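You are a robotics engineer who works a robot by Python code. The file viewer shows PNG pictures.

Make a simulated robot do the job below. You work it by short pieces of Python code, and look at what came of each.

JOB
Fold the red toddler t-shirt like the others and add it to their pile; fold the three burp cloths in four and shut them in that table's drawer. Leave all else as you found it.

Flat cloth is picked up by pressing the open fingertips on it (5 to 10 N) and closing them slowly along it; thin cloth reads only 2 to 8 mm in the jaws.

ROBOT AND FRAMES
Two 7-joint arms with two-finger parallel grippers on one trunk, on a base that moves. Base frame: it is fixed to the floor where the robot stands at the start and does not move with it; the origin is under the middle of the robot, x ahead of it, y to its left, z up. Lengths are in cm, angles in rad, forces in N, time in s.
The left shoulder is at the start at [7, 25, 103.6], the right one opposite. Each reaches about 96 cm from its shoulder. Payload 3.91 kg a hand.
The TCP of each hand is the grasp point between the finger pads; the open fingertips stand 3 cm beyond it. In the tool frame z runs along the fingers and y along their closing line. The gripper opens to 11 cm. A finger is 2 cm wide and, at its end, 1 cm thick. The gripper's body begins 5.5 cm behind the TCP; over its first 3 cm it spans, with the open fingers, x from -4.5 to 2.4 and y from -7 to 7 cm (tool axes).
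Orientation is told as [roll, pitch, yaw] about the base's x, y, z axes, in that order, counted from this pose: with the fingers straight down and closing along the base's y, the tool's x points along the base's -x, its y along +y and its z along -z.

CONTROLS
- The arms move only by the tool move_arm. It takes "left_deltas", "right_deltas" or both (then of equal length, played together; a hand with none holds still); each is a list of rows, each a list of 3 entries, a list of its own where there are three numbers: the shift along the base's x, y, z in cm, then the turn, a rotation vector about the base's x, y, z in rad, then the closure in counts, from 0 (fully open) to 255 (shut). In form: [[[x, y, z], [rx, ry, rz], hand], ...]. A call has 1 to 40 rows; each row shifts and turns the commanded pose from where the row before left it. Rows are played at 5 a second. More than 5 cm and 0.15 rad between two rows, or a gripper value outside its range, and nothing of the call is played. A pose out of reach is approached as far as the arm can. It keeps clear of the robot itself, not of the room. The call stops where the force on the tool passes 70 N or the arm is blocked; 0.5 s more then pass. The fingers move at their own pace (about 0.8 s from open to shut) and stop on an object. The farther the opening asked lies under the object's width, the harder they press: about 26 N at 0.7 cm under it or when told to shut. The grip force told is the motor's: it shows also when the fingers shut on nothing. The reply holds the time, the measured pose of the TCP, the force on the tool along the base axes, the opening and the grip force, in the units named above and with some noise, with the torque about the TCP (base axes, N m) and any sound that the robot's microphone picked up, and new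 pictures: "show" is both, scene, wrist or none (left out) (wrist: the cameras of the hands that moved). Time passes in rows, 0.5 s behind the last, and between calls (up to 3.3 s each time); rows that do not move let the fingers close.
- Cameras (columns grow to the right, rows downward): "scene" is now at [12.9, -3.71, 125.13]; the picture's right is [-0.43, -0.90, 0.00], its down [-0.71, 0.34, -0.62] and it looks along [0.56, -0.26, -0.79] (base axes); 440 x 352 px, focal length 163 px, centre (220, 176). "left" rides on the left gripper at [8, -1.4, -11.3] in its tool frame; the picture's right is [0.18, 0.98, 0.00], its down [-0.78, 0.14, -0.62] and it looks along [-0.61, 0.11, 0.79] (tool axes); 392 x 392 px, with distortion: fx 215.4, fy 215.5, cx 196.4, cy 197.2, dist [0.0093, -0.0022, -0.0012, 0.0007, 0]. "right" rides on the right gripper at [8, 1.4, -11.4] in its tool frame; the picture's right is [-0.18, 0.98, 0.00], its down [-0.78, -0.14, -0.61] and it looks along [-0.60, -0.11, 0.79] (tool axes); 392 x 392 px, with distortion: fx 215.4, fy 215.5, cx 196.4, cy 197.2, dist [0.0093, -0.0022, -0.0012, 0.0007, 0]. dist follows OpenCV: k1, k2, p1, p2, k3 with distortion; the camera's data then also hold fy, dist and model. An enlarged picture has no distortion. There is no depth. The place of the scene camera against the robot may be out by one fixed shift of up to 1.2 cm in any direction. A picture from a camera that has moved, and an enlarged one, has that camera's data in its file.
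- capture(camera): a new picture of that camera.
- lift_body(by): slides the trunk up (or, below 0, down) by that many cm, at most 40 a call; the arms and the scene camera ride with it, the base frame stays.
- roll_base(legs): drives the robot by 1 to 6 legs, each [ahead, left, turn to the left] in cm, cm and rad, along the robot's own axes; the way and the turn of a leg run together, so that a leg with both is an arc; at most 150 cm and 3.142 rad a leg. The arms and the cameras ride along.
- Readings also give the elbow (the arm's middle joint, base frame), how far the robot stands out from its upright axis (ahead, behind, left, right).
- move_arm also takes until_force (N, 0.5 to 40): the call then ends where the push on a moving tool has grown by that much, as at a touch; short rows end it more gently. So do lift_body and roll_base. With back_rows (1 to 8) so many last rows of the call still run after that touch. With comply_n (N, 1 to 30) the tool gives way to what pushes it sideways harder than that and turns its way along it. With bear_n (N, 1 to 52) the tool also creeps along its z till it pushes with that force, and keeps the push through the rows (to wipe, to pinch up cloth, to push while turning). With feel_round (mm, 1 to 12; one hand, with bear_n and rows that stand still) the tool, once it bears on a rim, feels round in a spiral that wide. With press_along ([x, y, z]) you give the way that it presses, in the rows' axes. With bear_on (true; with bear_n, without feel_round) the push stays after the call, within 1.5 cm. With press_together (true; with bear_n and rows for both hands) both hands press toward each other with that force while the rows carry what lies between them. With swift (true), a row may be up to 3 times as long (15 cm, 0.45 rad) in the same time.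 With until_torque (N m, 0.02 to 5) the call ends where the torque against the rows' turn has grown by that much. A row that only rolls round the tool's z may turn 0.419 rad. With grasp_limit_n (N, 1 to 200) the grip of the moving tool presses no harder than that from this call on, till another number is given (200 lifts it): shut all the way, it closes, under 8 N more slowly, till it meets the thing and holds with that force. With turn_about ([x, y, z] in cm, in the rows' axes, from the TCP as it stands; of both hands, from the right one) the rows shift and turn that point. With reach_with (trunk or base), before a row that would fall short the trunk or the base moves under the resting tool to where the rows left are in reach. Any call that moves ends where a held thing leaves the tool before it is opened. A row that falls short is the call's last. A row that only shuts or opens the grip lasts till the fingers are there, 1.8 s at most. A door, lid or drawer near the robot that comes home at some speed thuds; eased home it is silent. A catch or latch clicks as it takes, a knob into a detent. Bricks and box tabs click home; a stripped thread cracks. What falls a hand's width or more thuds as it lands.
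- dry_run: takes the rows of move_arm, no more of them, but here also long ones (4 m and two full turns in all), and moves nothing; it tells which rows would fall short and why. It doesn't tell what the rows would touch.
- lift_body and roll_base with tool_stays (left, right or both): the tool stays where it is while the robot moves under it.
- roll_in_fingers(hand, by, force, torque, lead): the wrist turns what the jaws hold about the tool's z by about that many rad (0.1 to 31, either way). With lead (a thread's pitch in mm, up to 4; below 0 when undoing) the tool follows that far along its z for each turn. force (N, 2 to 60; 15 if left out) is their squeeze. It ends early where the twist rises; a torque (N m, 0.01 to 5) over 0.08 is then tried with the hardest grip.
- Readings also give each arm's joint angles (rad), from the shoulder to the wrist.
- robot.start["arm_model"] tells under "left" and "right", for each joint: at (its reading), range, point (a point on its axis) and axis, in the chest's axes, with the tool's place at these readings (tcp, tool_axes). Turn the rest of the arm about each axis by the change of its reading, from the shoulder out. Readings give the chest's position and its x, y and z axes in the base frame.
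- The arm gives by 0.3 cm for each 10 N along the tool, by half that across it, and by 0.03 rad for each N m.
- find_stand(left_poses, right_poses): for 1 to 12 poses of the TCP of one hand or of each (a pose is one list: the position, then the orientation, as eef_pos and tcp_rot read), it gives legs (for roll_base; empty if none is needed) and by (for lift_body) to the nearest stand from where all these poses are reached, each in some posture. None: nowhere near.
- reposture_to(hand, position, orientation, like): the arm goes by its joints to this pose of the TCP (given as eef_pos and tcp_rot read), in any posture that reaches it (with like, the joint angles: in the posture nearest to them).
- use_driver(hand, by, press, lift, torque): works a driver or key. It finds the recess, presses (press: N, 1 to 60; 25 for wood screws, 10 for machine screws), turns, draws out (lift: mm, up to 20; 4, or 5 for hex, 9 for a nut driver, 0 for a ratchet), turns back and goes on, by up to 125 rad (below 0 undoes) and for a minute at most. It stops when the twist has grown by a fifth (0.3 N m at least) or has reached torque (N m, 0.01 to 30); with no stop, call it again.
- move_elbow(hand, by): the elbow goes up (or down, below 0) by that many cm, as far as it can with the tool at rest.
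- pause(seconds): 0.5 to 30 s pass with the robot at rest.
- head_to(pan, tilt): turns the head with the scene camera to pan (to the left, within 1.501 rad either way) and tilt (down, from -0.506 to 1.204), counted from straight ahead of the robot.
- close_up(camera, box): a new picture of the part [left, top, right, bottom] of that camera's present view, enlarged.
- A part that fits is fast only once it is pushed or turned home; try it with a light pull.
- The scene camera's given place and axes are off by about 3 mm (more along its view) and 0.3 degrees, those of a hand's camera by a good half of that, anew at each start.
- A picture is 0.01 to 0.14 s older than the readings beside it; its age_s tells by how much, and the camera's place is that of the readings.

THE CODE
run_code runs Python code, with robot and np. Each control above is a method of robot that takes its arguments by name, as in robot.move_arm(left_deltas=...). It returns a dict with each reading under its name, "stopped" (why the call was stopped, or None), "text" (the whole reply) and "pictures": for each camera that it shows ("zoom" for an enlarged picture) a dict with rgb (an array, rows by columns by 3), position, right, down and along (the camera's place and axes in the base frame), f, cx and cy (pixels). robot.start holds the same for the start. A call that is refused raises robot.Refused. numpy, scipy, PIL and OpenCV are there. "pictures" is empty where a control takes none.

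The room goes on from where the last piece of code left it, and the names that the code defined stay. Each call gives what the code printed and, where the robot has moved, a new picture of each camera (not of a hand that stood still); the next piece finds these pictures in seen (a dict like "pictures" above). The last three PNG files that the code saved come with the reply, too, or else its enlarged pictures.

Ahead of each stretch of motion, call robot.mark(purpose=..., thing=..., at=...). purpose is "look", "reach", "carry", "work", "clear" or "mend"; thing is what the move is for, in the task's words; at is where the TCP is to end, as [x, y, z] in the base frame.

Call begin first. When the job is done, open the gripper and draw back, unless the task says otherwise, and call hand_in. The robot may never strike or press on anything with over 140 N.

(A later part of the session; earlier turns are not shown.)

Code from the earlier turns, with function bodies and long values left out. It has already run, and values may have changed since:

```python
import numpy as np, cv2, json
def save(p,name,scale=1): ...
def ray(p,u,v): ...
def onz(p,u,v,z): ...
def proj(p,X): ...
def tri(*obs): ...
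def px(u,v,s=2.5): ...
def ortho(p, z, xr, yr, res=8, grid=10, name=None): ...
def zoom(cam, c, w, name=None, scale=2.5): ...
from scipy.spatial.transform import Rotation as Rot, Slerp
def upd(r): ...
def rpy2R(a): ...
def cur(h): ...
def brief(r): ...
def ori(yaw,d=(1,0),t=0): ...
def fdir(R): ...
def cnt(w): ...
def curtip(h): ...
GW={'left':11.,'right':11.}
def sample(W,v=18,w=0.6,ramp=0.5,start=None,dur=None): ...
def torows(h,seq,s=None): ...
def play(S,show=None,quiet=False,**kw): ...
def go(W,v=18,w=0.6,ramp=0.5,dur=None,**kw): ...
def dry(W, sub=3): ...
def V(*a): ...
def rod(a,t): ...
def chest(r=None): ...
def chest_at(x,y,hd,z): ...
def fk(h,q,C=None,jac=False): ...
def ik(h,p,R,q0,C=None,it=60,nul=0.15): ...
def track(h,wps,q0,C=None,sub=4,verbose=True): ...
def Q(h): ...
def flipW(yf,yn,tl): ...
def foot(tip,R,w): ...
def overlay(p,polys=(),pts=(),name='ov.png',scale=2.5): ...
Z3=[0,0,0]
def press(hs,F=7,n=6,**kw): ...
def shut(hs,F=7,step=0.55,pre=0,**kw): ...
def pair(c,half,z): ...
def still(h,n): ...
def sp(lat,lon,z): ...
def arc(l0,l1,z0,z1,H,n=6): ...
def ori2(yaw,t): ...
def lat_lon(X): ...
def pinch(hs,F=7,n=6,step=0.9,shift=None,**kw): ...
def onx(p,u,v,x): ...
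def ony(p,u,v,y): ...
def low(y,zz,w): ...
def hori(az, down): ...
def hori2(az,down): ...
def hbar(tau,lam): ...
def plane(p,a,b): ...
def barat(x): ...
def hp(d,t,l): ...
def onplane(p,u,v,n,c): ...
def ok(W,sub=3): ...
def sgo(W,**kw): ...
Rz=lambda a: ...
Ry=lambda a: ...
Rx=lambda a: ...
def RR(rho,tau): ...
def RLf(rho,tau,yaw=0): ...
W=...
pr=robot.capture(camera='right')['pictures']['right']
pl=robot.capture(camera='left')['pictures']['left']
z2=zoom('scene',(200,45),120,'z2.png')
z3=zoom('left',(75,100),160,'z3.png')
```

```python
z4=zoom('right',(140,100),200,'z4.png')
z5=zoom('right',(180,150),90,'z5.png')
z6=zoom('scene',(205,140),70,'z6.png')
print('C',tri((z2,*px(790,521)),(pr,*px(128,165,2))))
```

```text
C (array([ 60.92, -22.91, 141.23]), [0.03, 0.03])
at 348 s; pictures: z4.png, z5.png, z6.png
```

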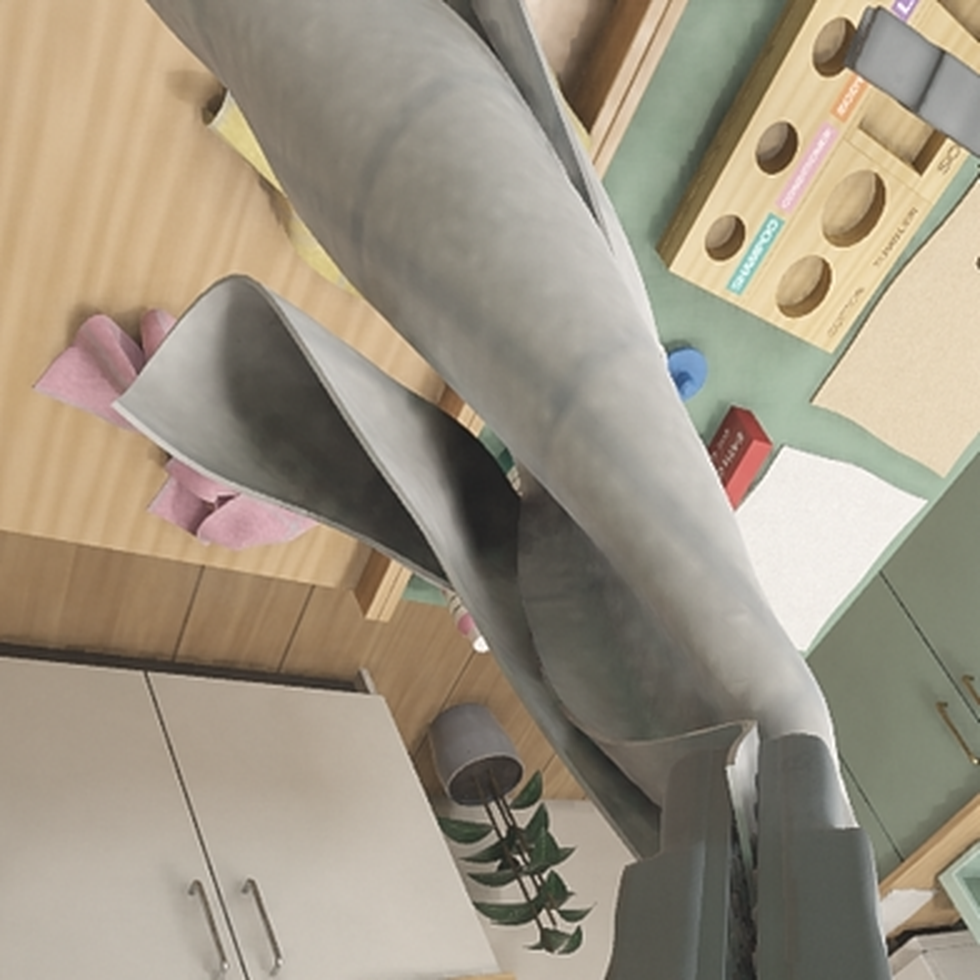

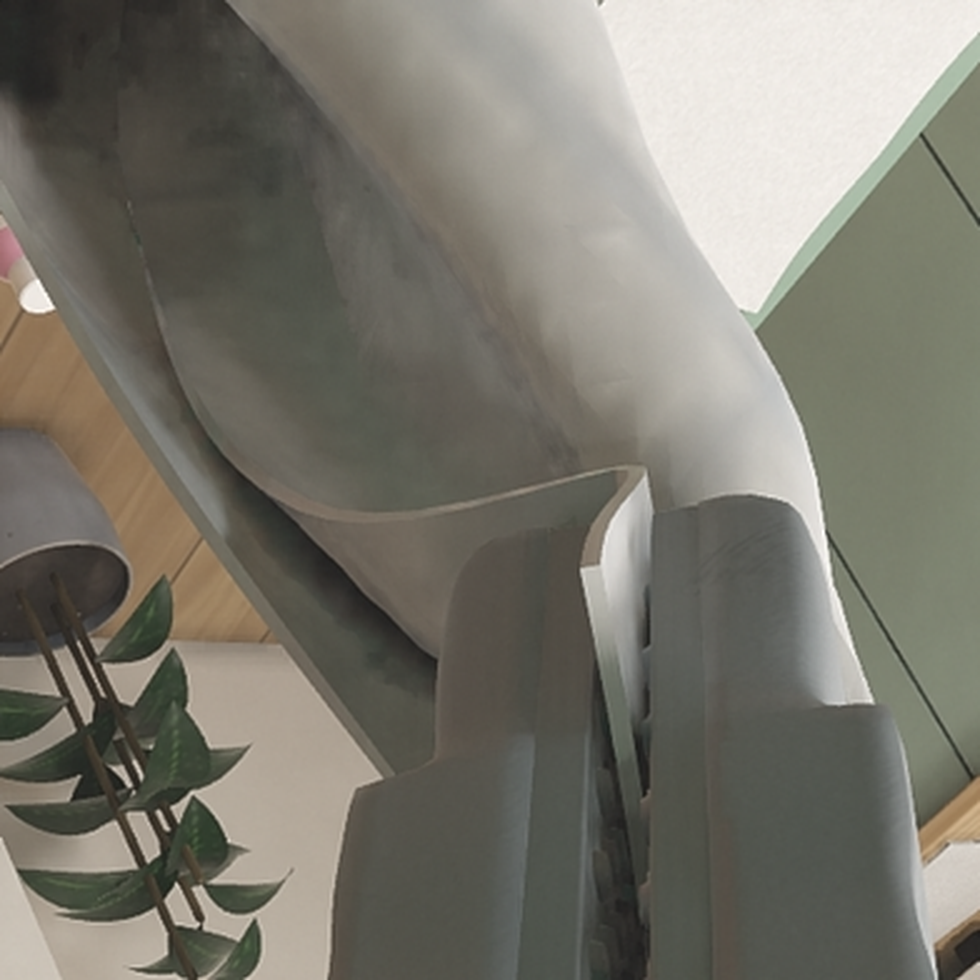

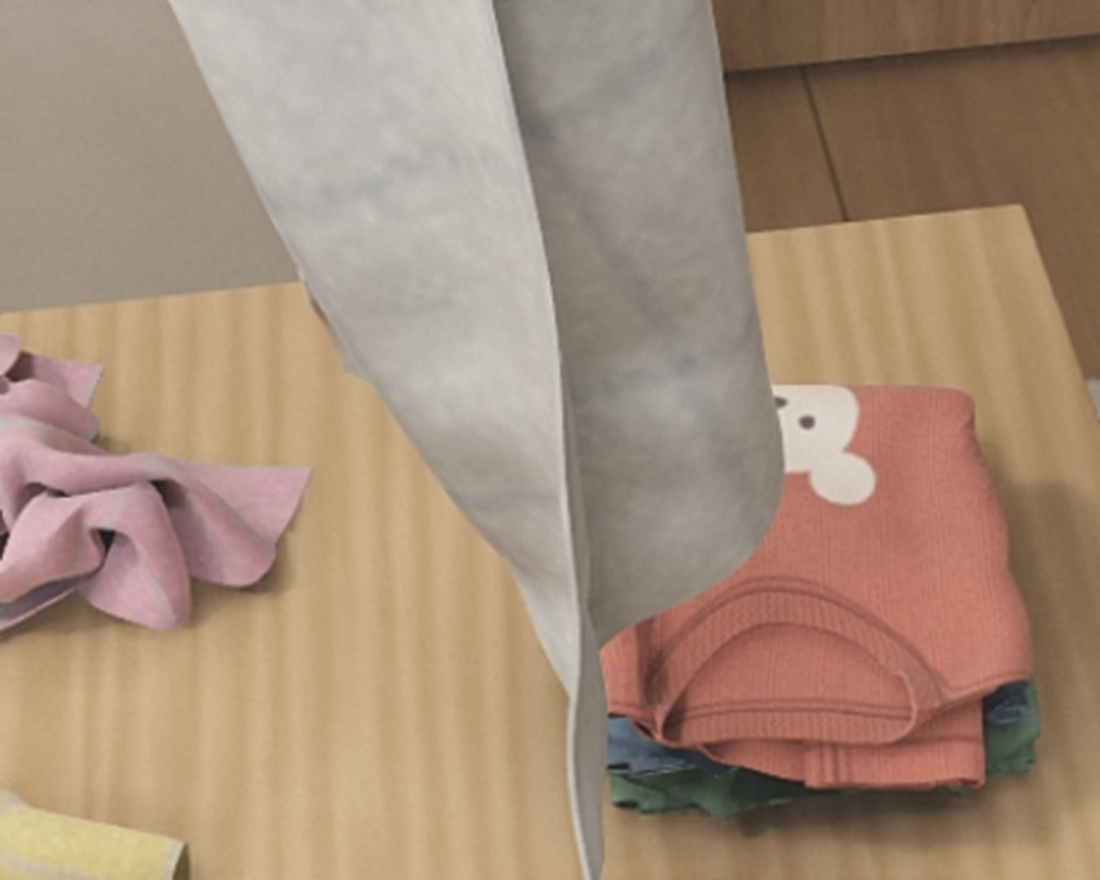

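```python
def curve3(pa,A,pb,B,sa=2.5,sb=2.5):
    # for each point of A (pic pa) find best match on polyline B (pic pb)
    B=np.array(B,float); Bd=np.concatenate([np.linspace(B[i],B[i+1],30) for i in range(len(B)-1)])
    out=[]
    for a in A:
        c=[tri((pa,*px(*a,sa)),(pb,*px(*b,sb))) for b in Bd]
        k=int(np.argmin([x[1][0]+x[1][1] for x in c])); out.append(c[k][0]); print(a,'->',Bd[k].round(),c[k][0].round(1),c[k][1])
    return out
Cc,e=tri((z2,*px(790,521)),(z4,*px(113,405)));print('C',Cc,e)
_=curve3(z2,[(755,580),(735,625),(718,660)],z4,[(113,405),(170,330),(215,285),(240,275),(270,292)])
_=curve3(z2,[(760,500),(725,482),(690,470)],z4,[(113,405),(200,465),(320,520),(445,585)])
_=curve3(z2,[(700,560),(680,440),(635,200)],z4,[(240,275),(280,300),(350,420),(440,560),(640,860)])
print('B',tri((z6,*px(595,885)),(z3,*px(487,28))))
print('A',tri((z6,*px(345,370)),(z3,*px(687,800))))
```

```text
C [ 61.03 -22.95 141.19] [0.04, 0.04]
(755, 580) -> [246. 279.] [ 58.4 -21.4 141. ] [0.0, 0.0]
(735, 625) -> [241. 276.] [ 59.  -21.  139.8] [0.0, 0.0]
(718, 660) -> [237. 276.] [ 59.6 -20.7 138.8] [0.0, 0.0]
(760, 500) -> [173. 446.] [ 61.2 -22.2 141.7] [0.0, 0.0]
(725, 482) -> [233. 480.] [ 61.3 -21.3 142.1] [0.01, 0.01]
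(690, 470) -> [283. 503.] [ 61.5 -20.5 142.3] [0.02, 0.02]
(700, 560) -> [311. 354.] [ 59.2 -20.2 141.2] [0.01, 0.01]
(680, 440) -> [378. 463.] [ 59.4 -19.8 143.6] [0.01, 0.01]
(635, 200) -> [502. 653.] [ 59.5 -19.  147.6] [0.01, 0.01]
B (array([ 48.27, -14.95, 117.09]), [0.34, 0.34])
A (array([ 63.24, -12.11, 117.77]), [0.29, 0.29])
at 348 s; pictures: none, as the robot has not moved
```

```python
def frame(f,y):
    f=np.array(f,float); f/=np.linalg.norm(f); y=np.array(y,float); y-=f*(y@f); y/=np.linalg.norm(y)
    z=-f; x=np.cross(y,z); return Rot.from_matrix(np.c_[x,y,z])
T1=V(60,-18,141)
Cp=T1+Rz(145).apply(Cc-curtip('right')[0]); n=Rz(145).apply([.88,.04,-.48]); bis=Rz(145).apply([-.13,.97,-.17])
print(Cp,n,bis)
RP=frame(V(-.3,-.93,-.2),n); print(fdir(RP),RP.apply([-1,0,0]))
W={'right':[(V(59,-17.5,146),ori(112,(.3,1),38),0),(T1,ori(185,(.2,1),35),0)],
   'left':[(V(58,6,124),ori(25,(0,-1),68),3),(Cp-12*fdir(RP),RP,3)]}
for h in W: track(h,[curtip(h)]+W[h],Q(h),sub=8)
robot.mark(purpose='mend',thing='white burp cloth: take its outer corner',at=(Cp-15*fdir(RP)).tolist())
r=sgo(W,v=18,w=0.65)
p=robot.capture(camera='scene')['pictures']['scene']
z1=zoom('scene',(205,105),170,'z1.png')
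pl=robot.capture(camera='left')['pictures']['left']; save(pl,'l.png',2.5)
pr=robot.capture(camera='right')['pictures']['right']; save(pr,'r.png',2)
```

```text
[ 60.93 -11.33 130.16] [-0.74  0.47 -0.48] [-0.45 -0.87 -0.17]
[-0.3  -0.93 -0.2 ] [-0.54 -0.    0.84]
right [ 57.97 -16.96 152.02] q [ 1.87  0.5  -1.04  1.6   2.   -1.51  0.48] err 0.0 0.00 elbow [ 41. -57. 146.]
right [ 59.  -17.5 146. ] q [ 1.81  0.55 -1.12  1.68  1.97 -1.44 -0.8 ] err 0.0 0.00 elbow [ 40. -58. 144.]
right [ 60. -18. 141.] q [ 1.73  0.55 -1.14  1.68  1.95 -1.47 -2.1 ] err 0.0 0.00 elbow [ 41. -58. 141.]
left [ 54.02   7.89 115.93] q [ 1.    1.43 -1.14  2.19 -1.    0.75 -2.7 ] err 0.0 0.00 elbow [ 26.  53. 131.]
left [ 58.   6. 124.] q [ 0.7   1.2  -0.6   2.01 -0.86  1.01 -2.12] err 0.0 0.00 elbow [ 31.  50. 124.]
left [ 64.54  -0.14 132.57] q [ 1.07  0.84 -0.76  1.6  -0.68  1.33 -1.62] err 0.0 0.00 elbow [ 43.  40. 123.]
t 352.8 stopped None base [4.82, -9.91, -0.123] chest z 134.81
  left [65.51, 2.74, 133.13] [-1.196, 0.996, 0.007] F [-0.4, 0.4, 0.5] w 3.04 gf 0.0 q [ 1.46  0.99 -1.35  1.62 -0.33  1.19 -1.89] elb [42.09, 43.59, 132.5]
  right [59.71, -19.67, 143.48] [-0.59, 0.163, -3.108] F [0.3, 0.4, -1.0] w 0.21 gf 26.8 q [ 1.5   0.4  -0.78  1.69  1.72 -1.73 -2.01] elb [44.3, -54.0, 133.59]
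   ["left joints allow a turn about the tool's z of: [1.571, -5.411]", "right joints allow a turn about the tool's z of: [5.061, -0.873]"]
at 354 s; pictures: scene, right, left, z1.png, l.png, r.png
```

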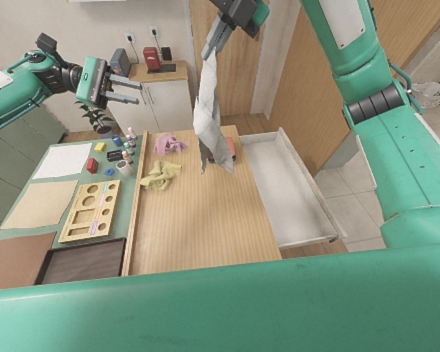

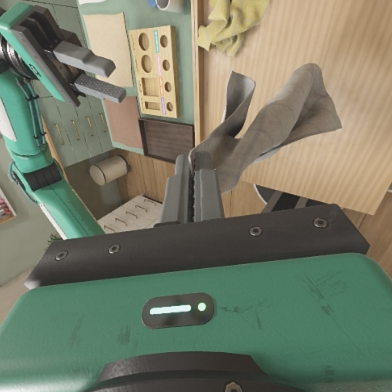

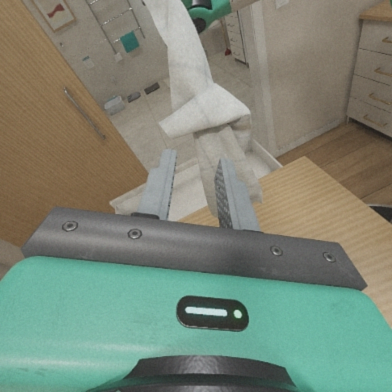

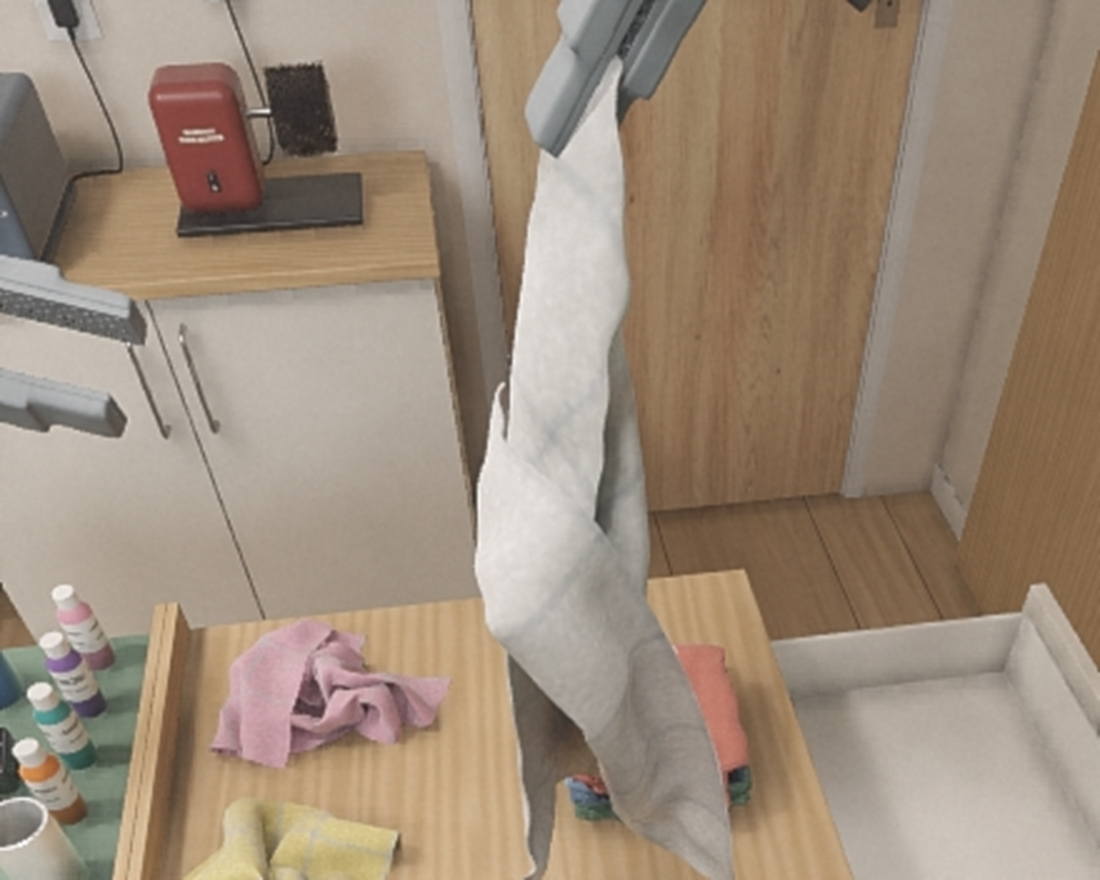

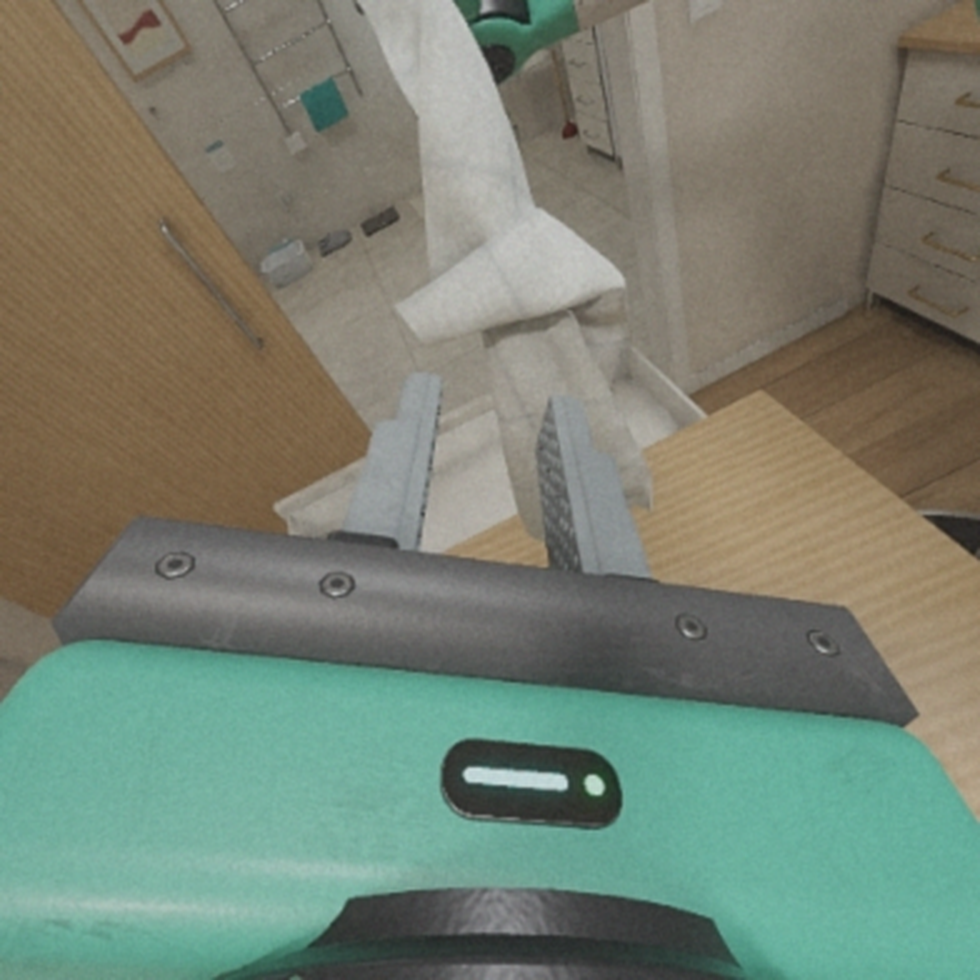

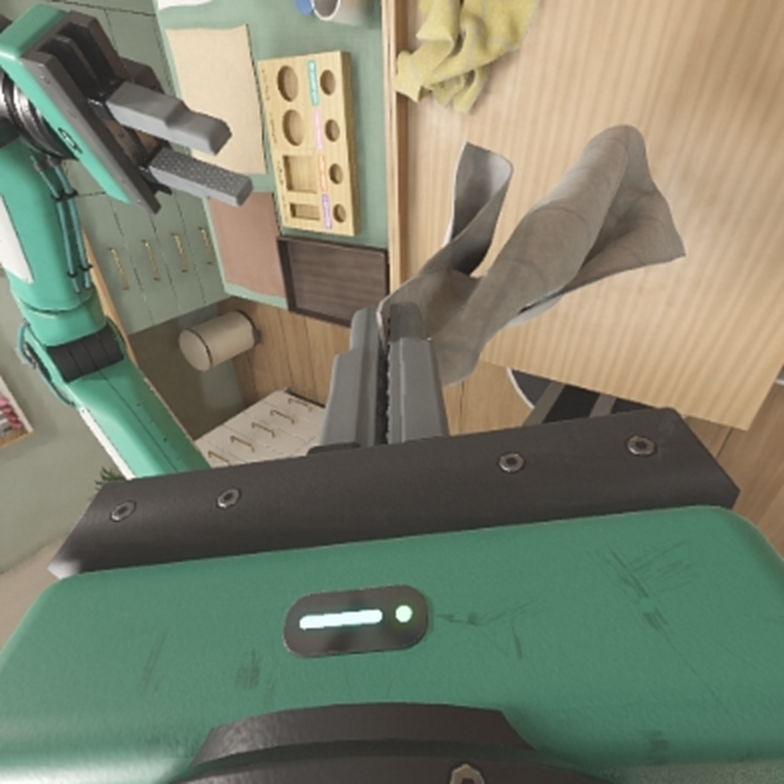

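```python
z3=zoom('left',(200,120),110,'z3.png')
z4=zoom('right',(245,110),110,'z4.png')
z1=zoom('scene',(205,110),75,'z1.png')
```

```text
at 355 s; pictures: z3.png, z4.png, z1.png
```

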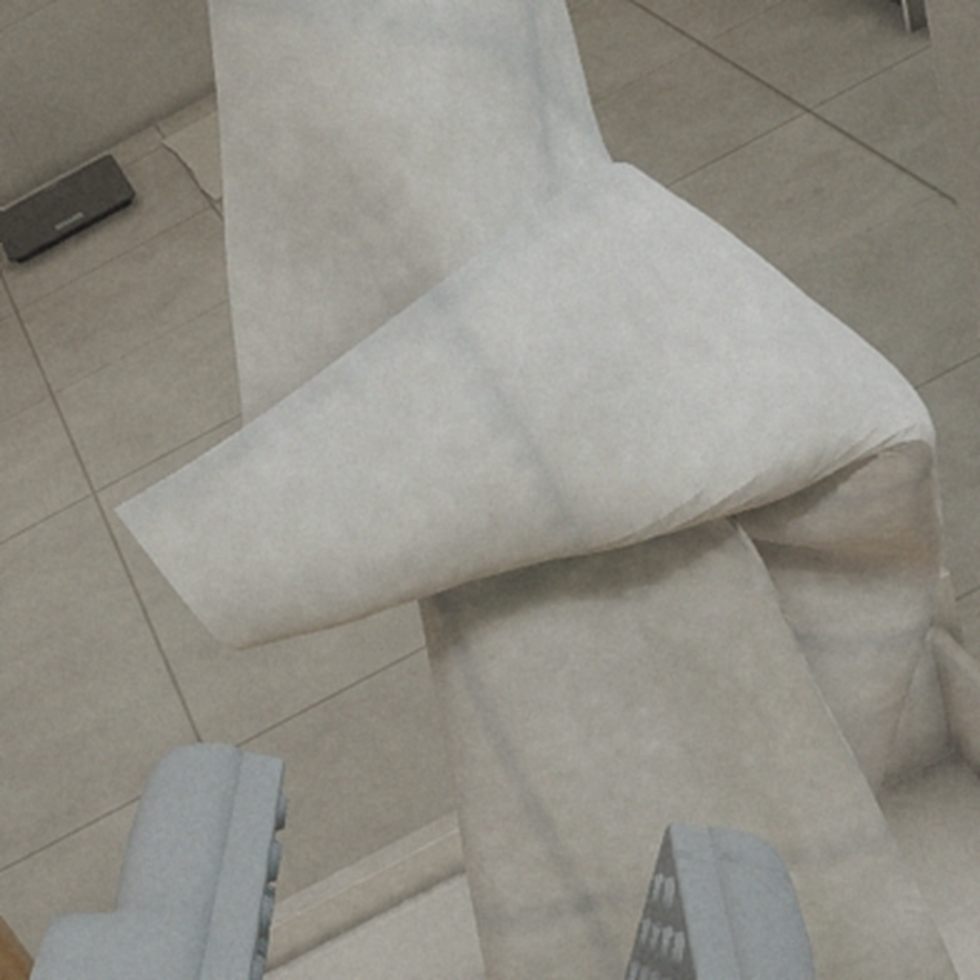

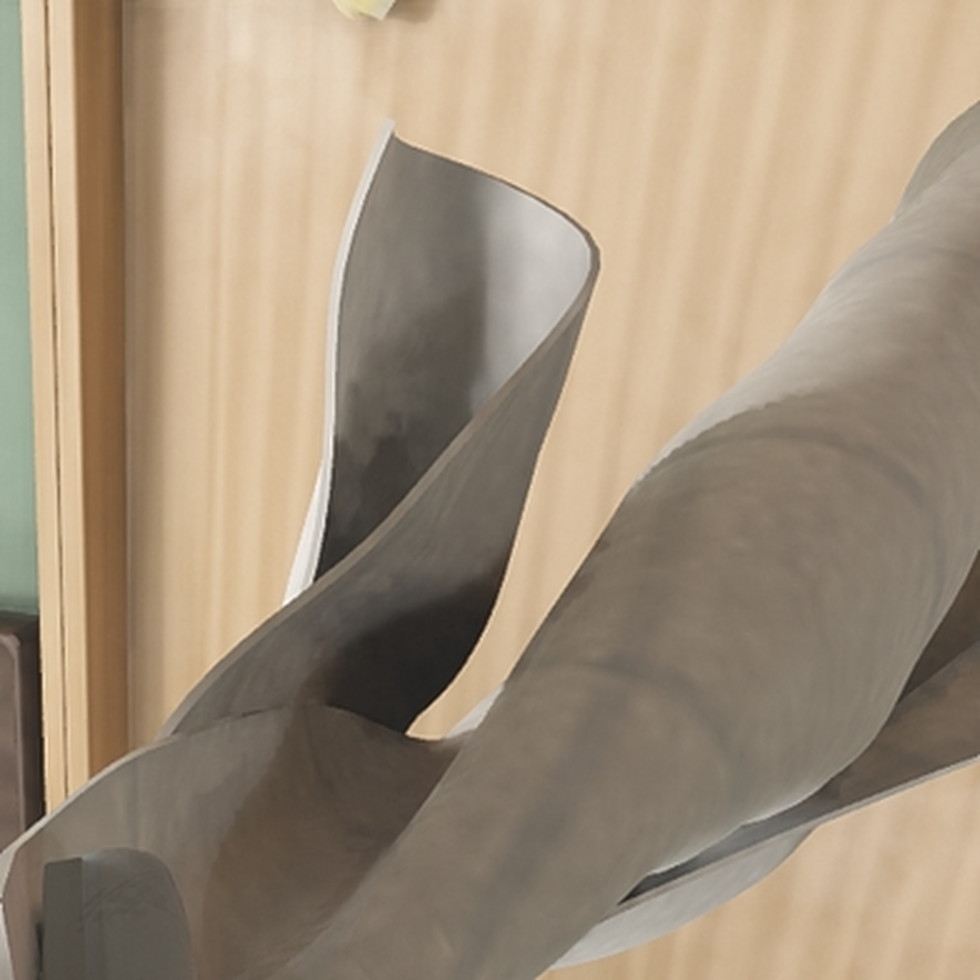

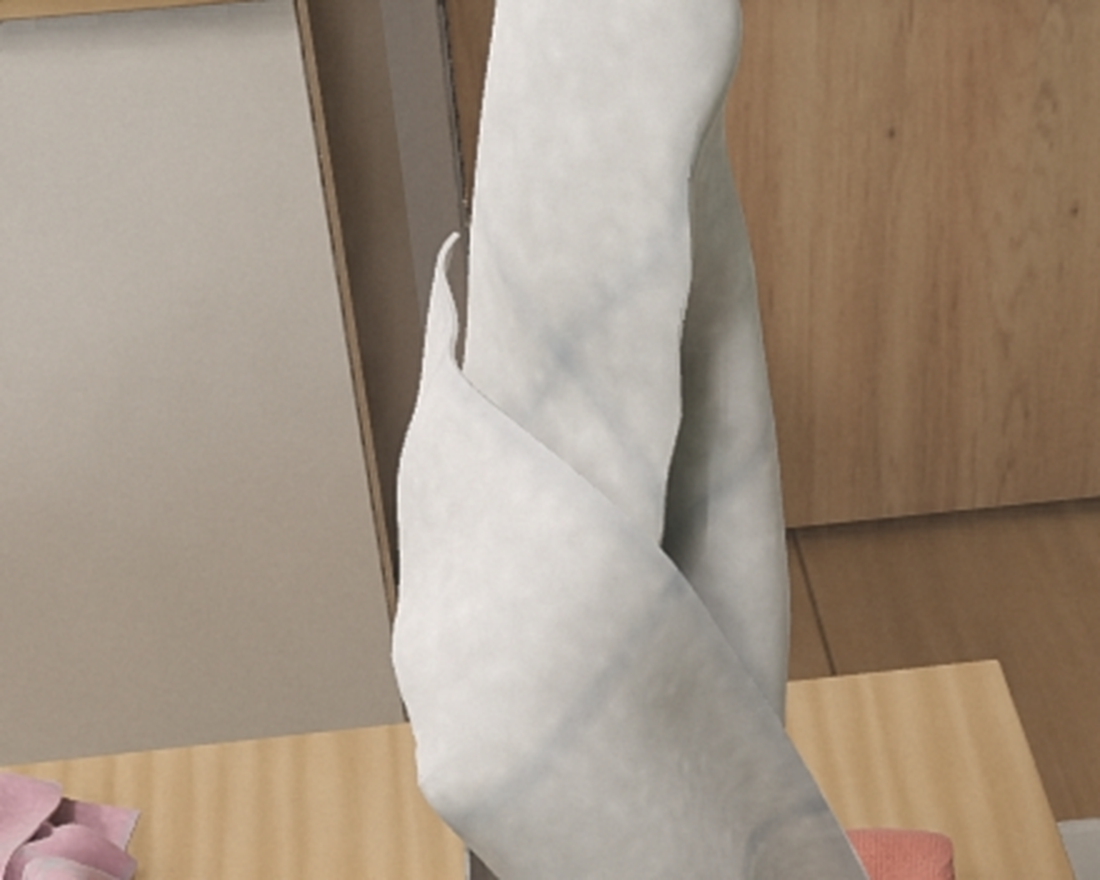

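```python
Cc,e=tri((z3,*px(116,510)),(z4,*px(388,122)));print('C',Cc,e, tri((z3,*px(116,510)),(z1,*px(457,234))))
top=curve3(z3,[(160,480),(243,427),(350,352),(450,275),(615,162)],z4,[(388,122),(352,215),(335,300),(330,430),(315,580),(290,700)])
side=curve3(z3,[(160,565),(215,635)],z4,[(388,130),(470,170),(550,205),(597,255)])
```

```text
C [ 65.63 -15.31 129.8 ] [0.2, 0.2] (array([ 65.59, -15.78, 130.  ]), [0.41, 0.41])
(160, 480) -> [347. 241.] [ 64.6 -14.9 130. ] [0.0, 0.0]
(243, 427) -> [332. 372.] [ 63.2 -14.8 130.2] [0.01, 0.01]
(350, 352) -> [319. 539.] [ 61.3 -14.8 130.4] [0.0, 0.0]
(450, 275) -> [294. 679.] [ 59.6 -14.6 130.7] [0.01, 0.01]
(615, 162) -> [290. 700.] [ 58.1 -14.1 130.7] [1.22, 1.22]
(160, 565) -> [473. 171.] [ 65.2 -15.8 128.5] [0.0, 0.0]
(215, 635) -> [503. 184.] [ 65.  -15.6 127.1] [0.0, 0.0]
at 355 s; pictures: none, as the robot has not moved
```

```python
inner=curve3(z3,[(243,420),(232,300),(222,150),(210,0)],z4,[(597,265),(560,330),(480,420),(380,530),(290,600),(200,690),(165,735)])
print([onz(z4,*px(*uv),z).round(1) for uv,z in [((597,255),127),((560,330),128.5),((520,375),129.5)]])
Rg=frame(V(-.32,-.5,-.8),V(0,1,0)); c=Rg.apply([0,1,0]); print(fdir(Rg),c,Rg.apply([-1,0,0]))
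Gt=V(64.2,-15.9,128.5)
# clearance between the two grippers
def gpts(tip,R,w):
    f=fdir(R);X=R.apply([-1.,0,0]);Y=R.apply([0,1.,0]);P=[]
    for d in np.arange(0,8.6,1):
        for s in(1,-1):
            for a in (0,1 if d<2 else 2):
                for b in(-1,1): P.append(tip-d*f+s*(w/2+a)*Y+b*X)
    for d in (8.5,10,11.5,13):
        for yy in np.arange(-7,7.1,1):
            for xx in(-4.5,-2,0,2.4): P.append(tip-d*f+yy*Y+xx*X)
    for d in np.arange(13,26,2):
        for a in np.arange(0,6.28,.5): P.append(tip-d*f+4*(np.cos(a)*X+np.sin(a)*Y))
    for a in(-2,2):
        for b in(-3,3):
            for d in(12.5,17): P.append(tip-d*f+(9+a)*X+b*Y)
    return np.array(P)
from scipy.spatial.distance import cdist
def clear(a,b): return cdist(gpts(*a),gpts(*b)).min()
print(clear((Gt,Rg,2),(*curtip('right'),0)), clear((Gt-5*fdir(Rg),Rg,2),(*curtip('right'),0)))
W={'left':[(Gt-5*fdir(Rg),Rg,2.2)]}
track('left',[curtip('left')]+W['left']+[(Gt,Rg)],Q('left'),sub=8); print(ok(W))
```

```text
(243, 420) -> [510. 386.] [ 63.  -16.8 129.4] [0.01, 0.01]
(232, 300) -> [439. 466.] [ 62.4 -16.7 131.1] [0.01, 0.01]
(222, 150) -> [333. 566.] [ 61.6 -16.4 133.1] [0.01, 0.01]
(210, 0) -> [231. 659.] [ 61.  -16.1 134.9] [0.01, 0.01]
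[array([ 64.2, -16.9, 127. ]), array([ 63.5, -17. , 128.5]), array([ 63.1, -17. , 129.5])]
[-0.32 -0.5  -0.8 ] [-0.19  0.86 -0.47] [-0.93  0.    0.37]
5.098718877793887 7.184693574641087
left [ 64.61  -0.06 132.53] q [ 1.4   0.97 -1.27  1.6  -0.38  1.2  -1.85] err 0.0 0.00 elbow [ 43.  43. 131.]
left [ 65.81 -13.39 132.52] q [ 1.76  0.49 -1.47  1.37 -0.88  1.49 -1.97] err 0.0 0.00 elbow [ 52.  27. 142.]
left [ 64.2 -15.9 128.5] q [ 1.72  0.48 -1.5   1.44 -0.91  1.4  -1.95] err 0.0 0.00 elbow [ 53.  27. 140.]
True
at 355 s; pictures: scene
```

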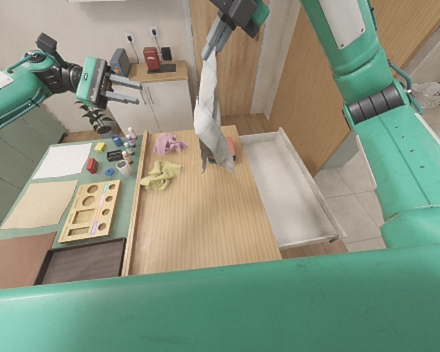

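```python
Rg=frame(V(-.25,-.45,-.86),V(0,1,0)); Gt=V(64.4,-15.9,128.3)
print(clear((Gt,Rg,2.2),(*curtip('right'),0)))
pre=Gt+V(0.9,0.9,3.6)
robot.mark(purpose='mend',thing='white burp cloth: take its outer corner',at=(Gt-3*fdir(Rg)).tolist())
r=sgo({'left':[(pre+V(1,3,2),Rg,2.3),(pre,Rg,2.3)]},v=12,w=0.6)
z3=zoom('left',(196,150),150,'z3.png')
z4=zoom('right',(230,110),130,'z4.png')
z1=zoom('scene',(200,105),75,'z1.png')
```

```text
4.180076816808034
t 358.4 stopped None base [4.82, -9.91, -0.123] chest z 134.82
  left [65.99, -13.67, 134.57] [-0.468, 0.283, 0.005] F [-0.1, 0.4, 0.5] w 2.44 gf 0.1 q [ 1.83  0.48 -1.54  1.44 -0.92  1.44 -1.96] elb [51.8, 26.52, 144.19]
  right [59.64, -19.84, 143.48] [-0.592, 0.162, -3.11] F [0.3, 0.6, -1.3] w 0.21 gf 26.0 q [ 1.5   0.4  -0.78  1.7   1.72 -1.73 -2.01] elb [44.28, -54.11, 133.59]
   ["left joints allow a turn about the tool's z of: [1.047, -5.585]"]
at 358 s; pictures: scene, left, z3.png, z4.png, z1.png
```

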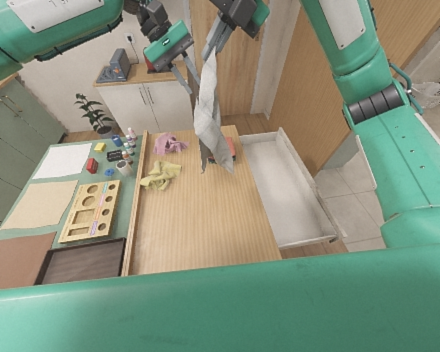

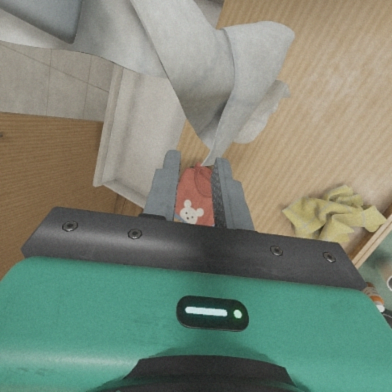

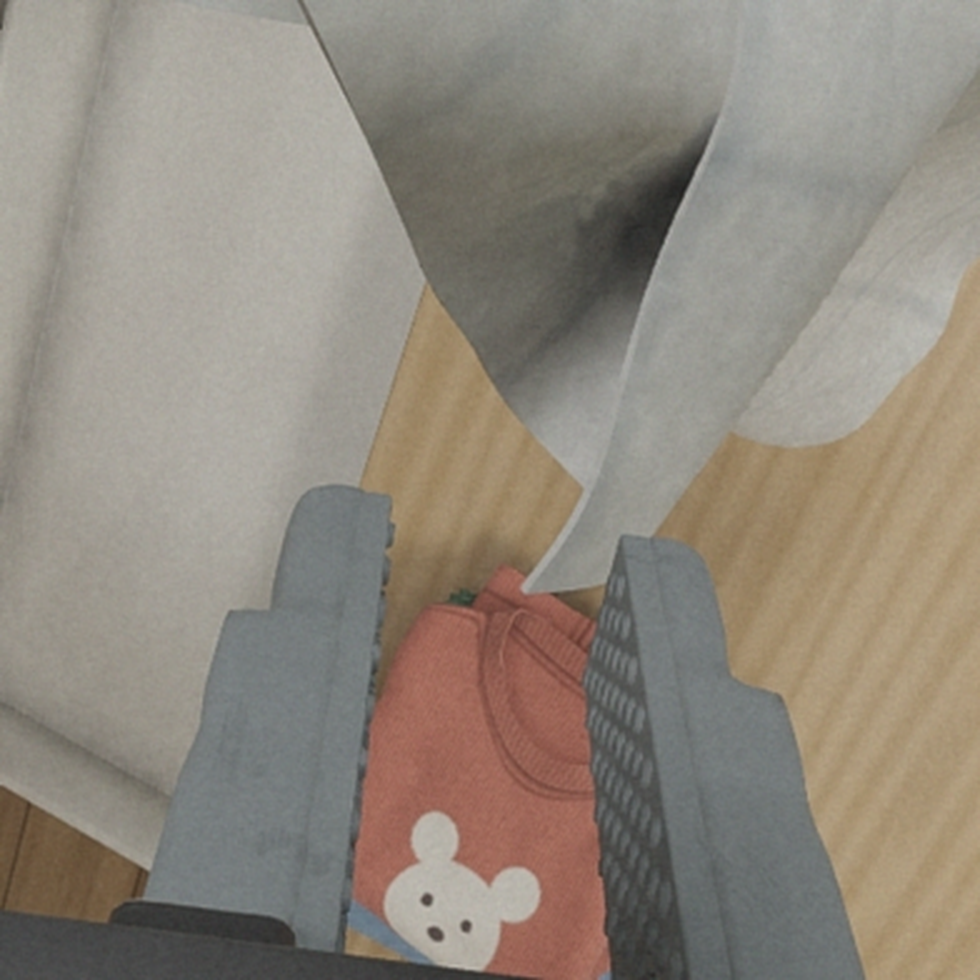

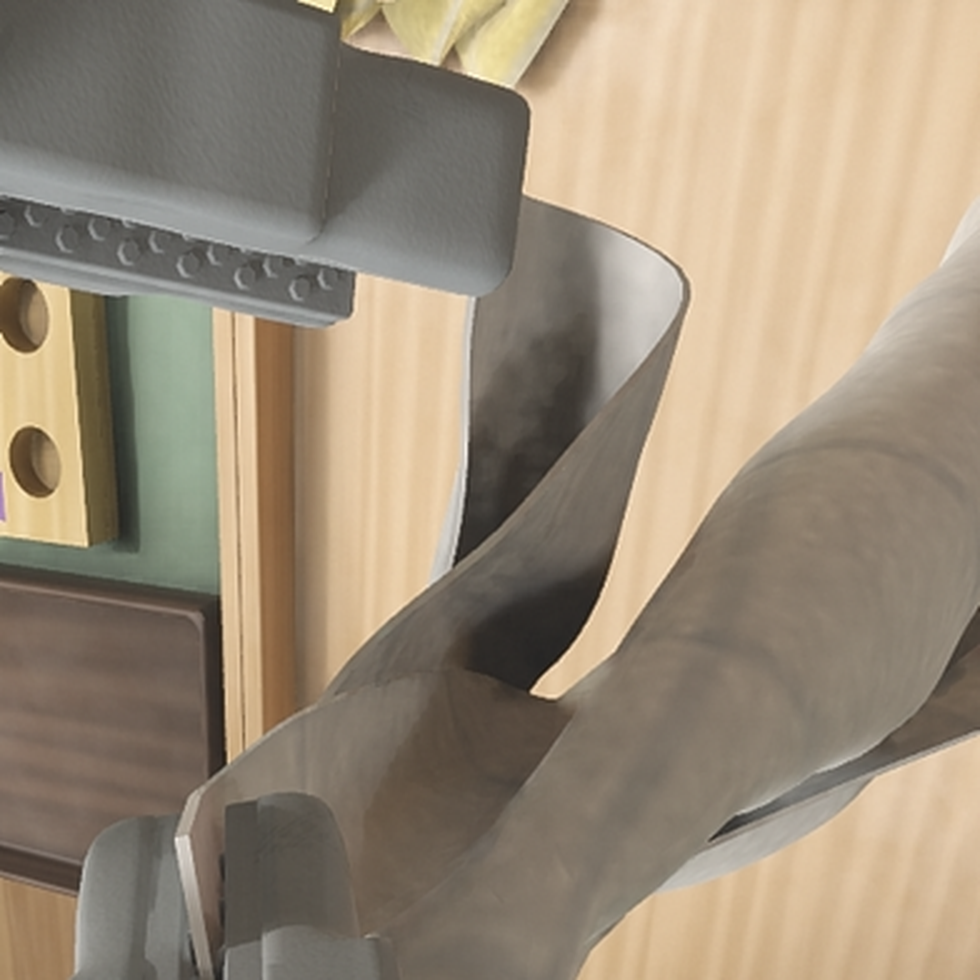

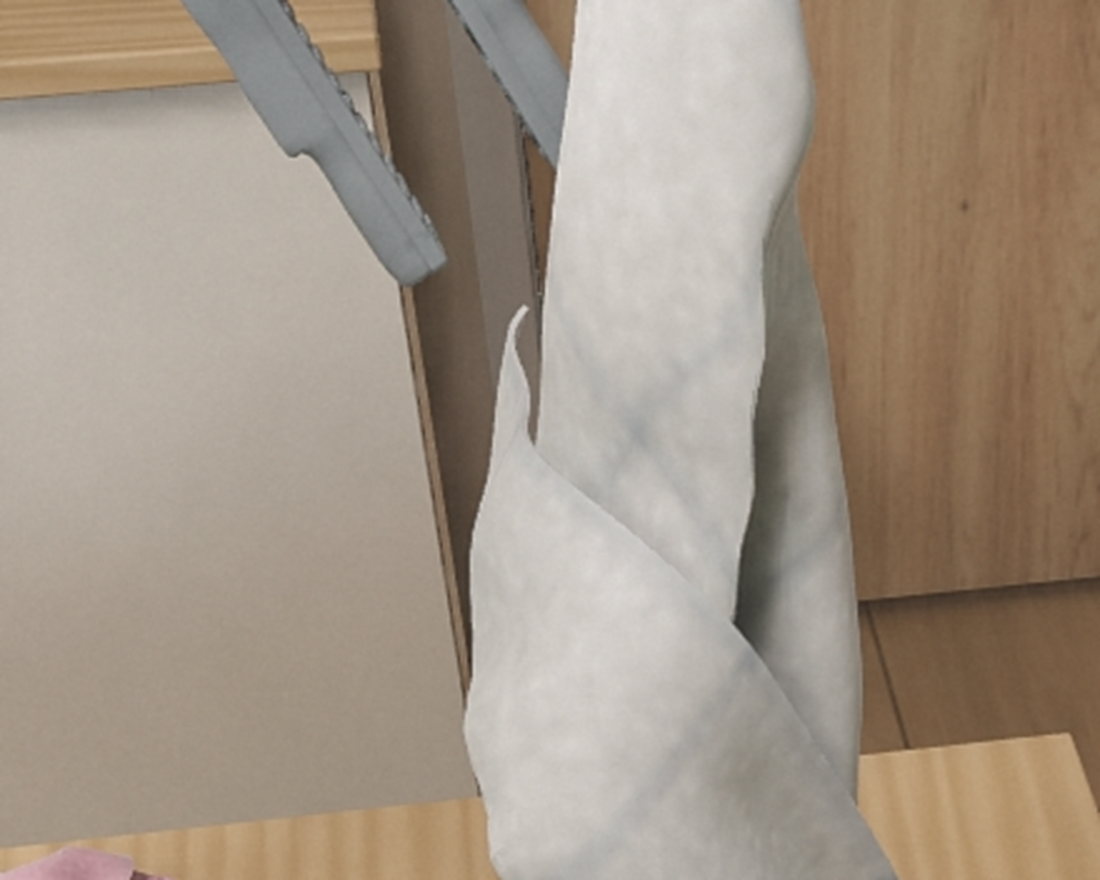

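```python
Gt=V(64.3,-15.8,128.2)
r=go({'left':[(pre+V(-.7,-.4,-2),Rg,2.3),(Gt,Rg,2.3)]},v=6,quiet=True)
r=upd(robot.move_arm(left_deltas=[[Z3,Z3,int(cnt(1.1))],[Z3,Z3,255],[Z3,Z3,255]])); GW['left']=0; brief(r)
z3=zoom('left',(196,150),150,'z3.png')
z4=zoom('right',(230,110),130,'z4.png')
```

```text
t 370.5 stopped None base [4.82, -9.91, -0.123] chest z 134.82
  left [65.1, -14.44, 130.74] [-0.466, 0.286, -0.004] F [-0.1, 0.5, 0.4] w 0.21 gf 3.6 q [ 1.78  0.48 -1.55  1.49 -0.96  1.38 -1.95] elb [52.2, 26.7, 142.29]
  right [59.64, -19.83, 143.48] [-0.592, 0.162, -3.11] F [0.4, 0.7, -1.4] w 0.21 gf 26.1 q [ 1.5   0.4  -0.78  1.7   1.72 -1.73 -2.01] elb [44.28, -54.11, 133.59]
   ["left joints allow a turn about the tool's z of: [1.047, -5.585]"]
at 371 s; pictures: scene, left, z3.png, z4.png
```

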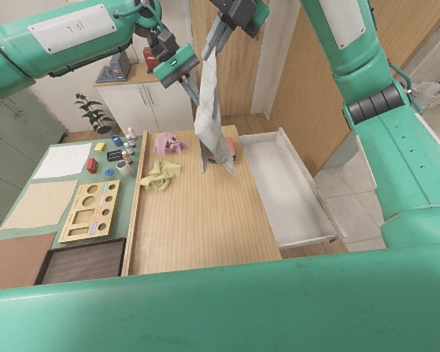

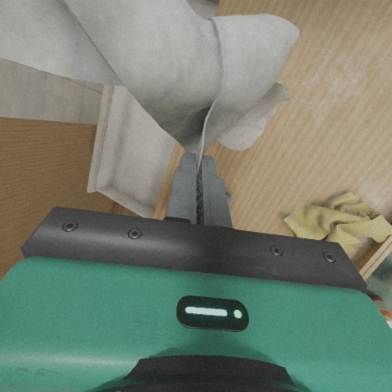

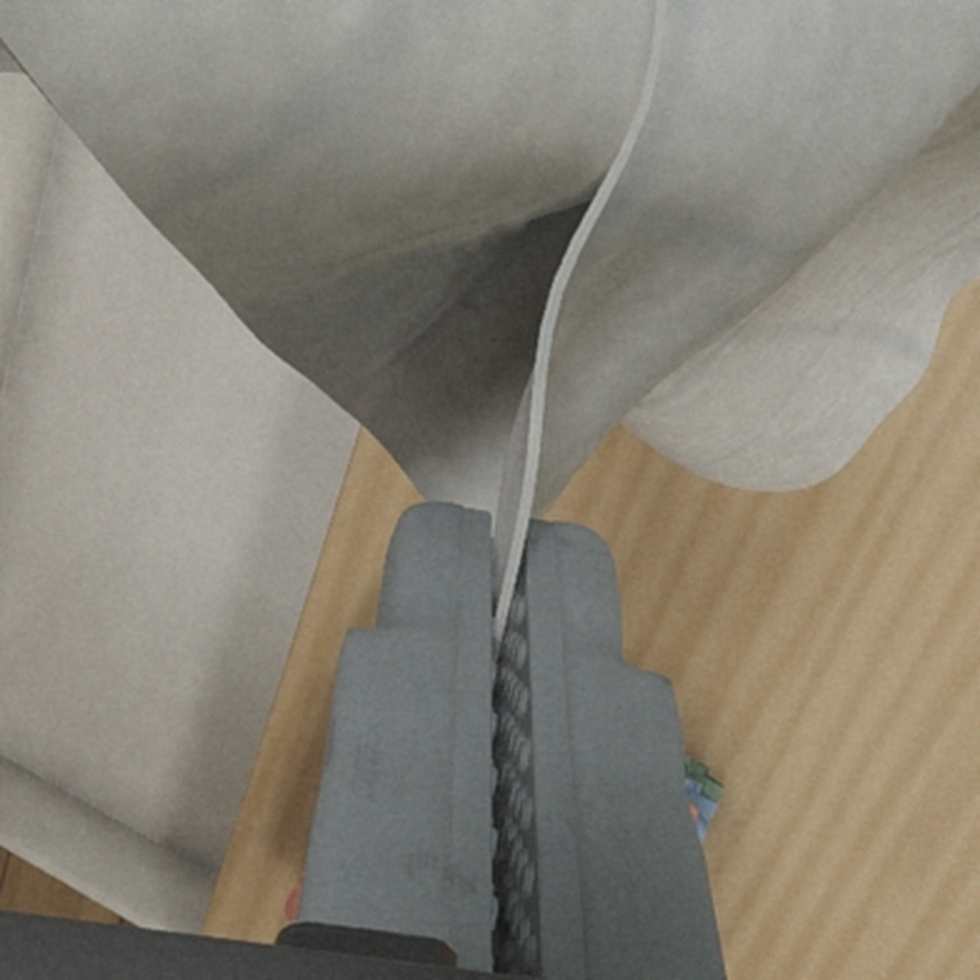

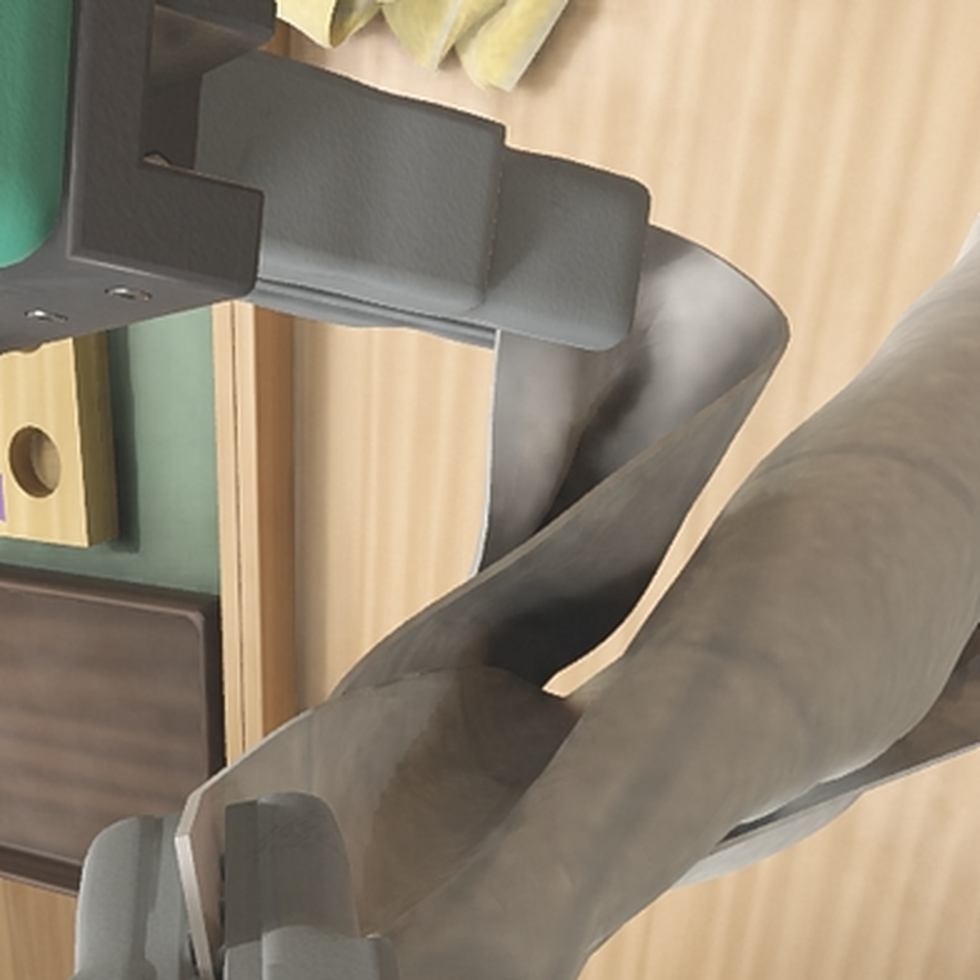

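```python
W={'left':[(V(64,-10,129.5),RLf(5,38),0),(V(62,-6.5,129),RLf(28,52),0),(V(61,-5.5,128),RLf(48,58),0)],
   'right':[(V(60.5,-20,138),ori(160,(.2,1),25),0),(V(61,-22.5,133),ori(125,(0,1),8),0),(V(61,-24,128),ori(90,(0,-1),10),0)]}
for a,b in zip(W['left'],W['right']): print(np.linalg.norm(a[0]-b[0]).round(1),clear(a,b).round(1),end=' | ')
print()
robot.mark(purpose='work',thing='spread the white burp cloth between the hands',at=[61,-23.5,131])
r=sgo(W,v=12,w=0.6)
z1=zoom('scene',(205,140),190,'z1.png')
pl=robot.capture(camera='left')['pictures']['left']; save(pl,'l.png',2)
pr=robot.capture(camera='right')['pictures']['right']; save(pr,'r.png',2)
```

```text
13.6 8.6 | 16.5 12.5 | 18.5 13.6 | 
t 375.1 stopped None base [4.82, -9.9, -0.123] chest z 134.79
  left [59.8, -2.91, 129.09] [-1.017, -0.84, 0.007] F [-0.2, 0.5, 0.6] w 0.21 gf 3.0 q [ 1.56  1.14 -1.52  2.25 -1.79  0.4  -2.24] elb [37.51, 47.29, 134.7]
  right [60.99, -23.35, 130.94] [-0.005, 0.175, 1.574] F [-0.5, 0.7, 0.1] w 0.21 gf 25.9 q [ 1.92  0.38 -1.64  1.63  1.81 -1.77 -0.46] elb [42.7, -52.59, 147.5]
   ["left joints allow a turn about the tool's z of: [1.92, -5.411]", "right joints allow a turn about the tool's z of: [3.84, -2.443]"]
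at 377 s; pictures: scene, right, left, z1.png, l.png, r.png
```

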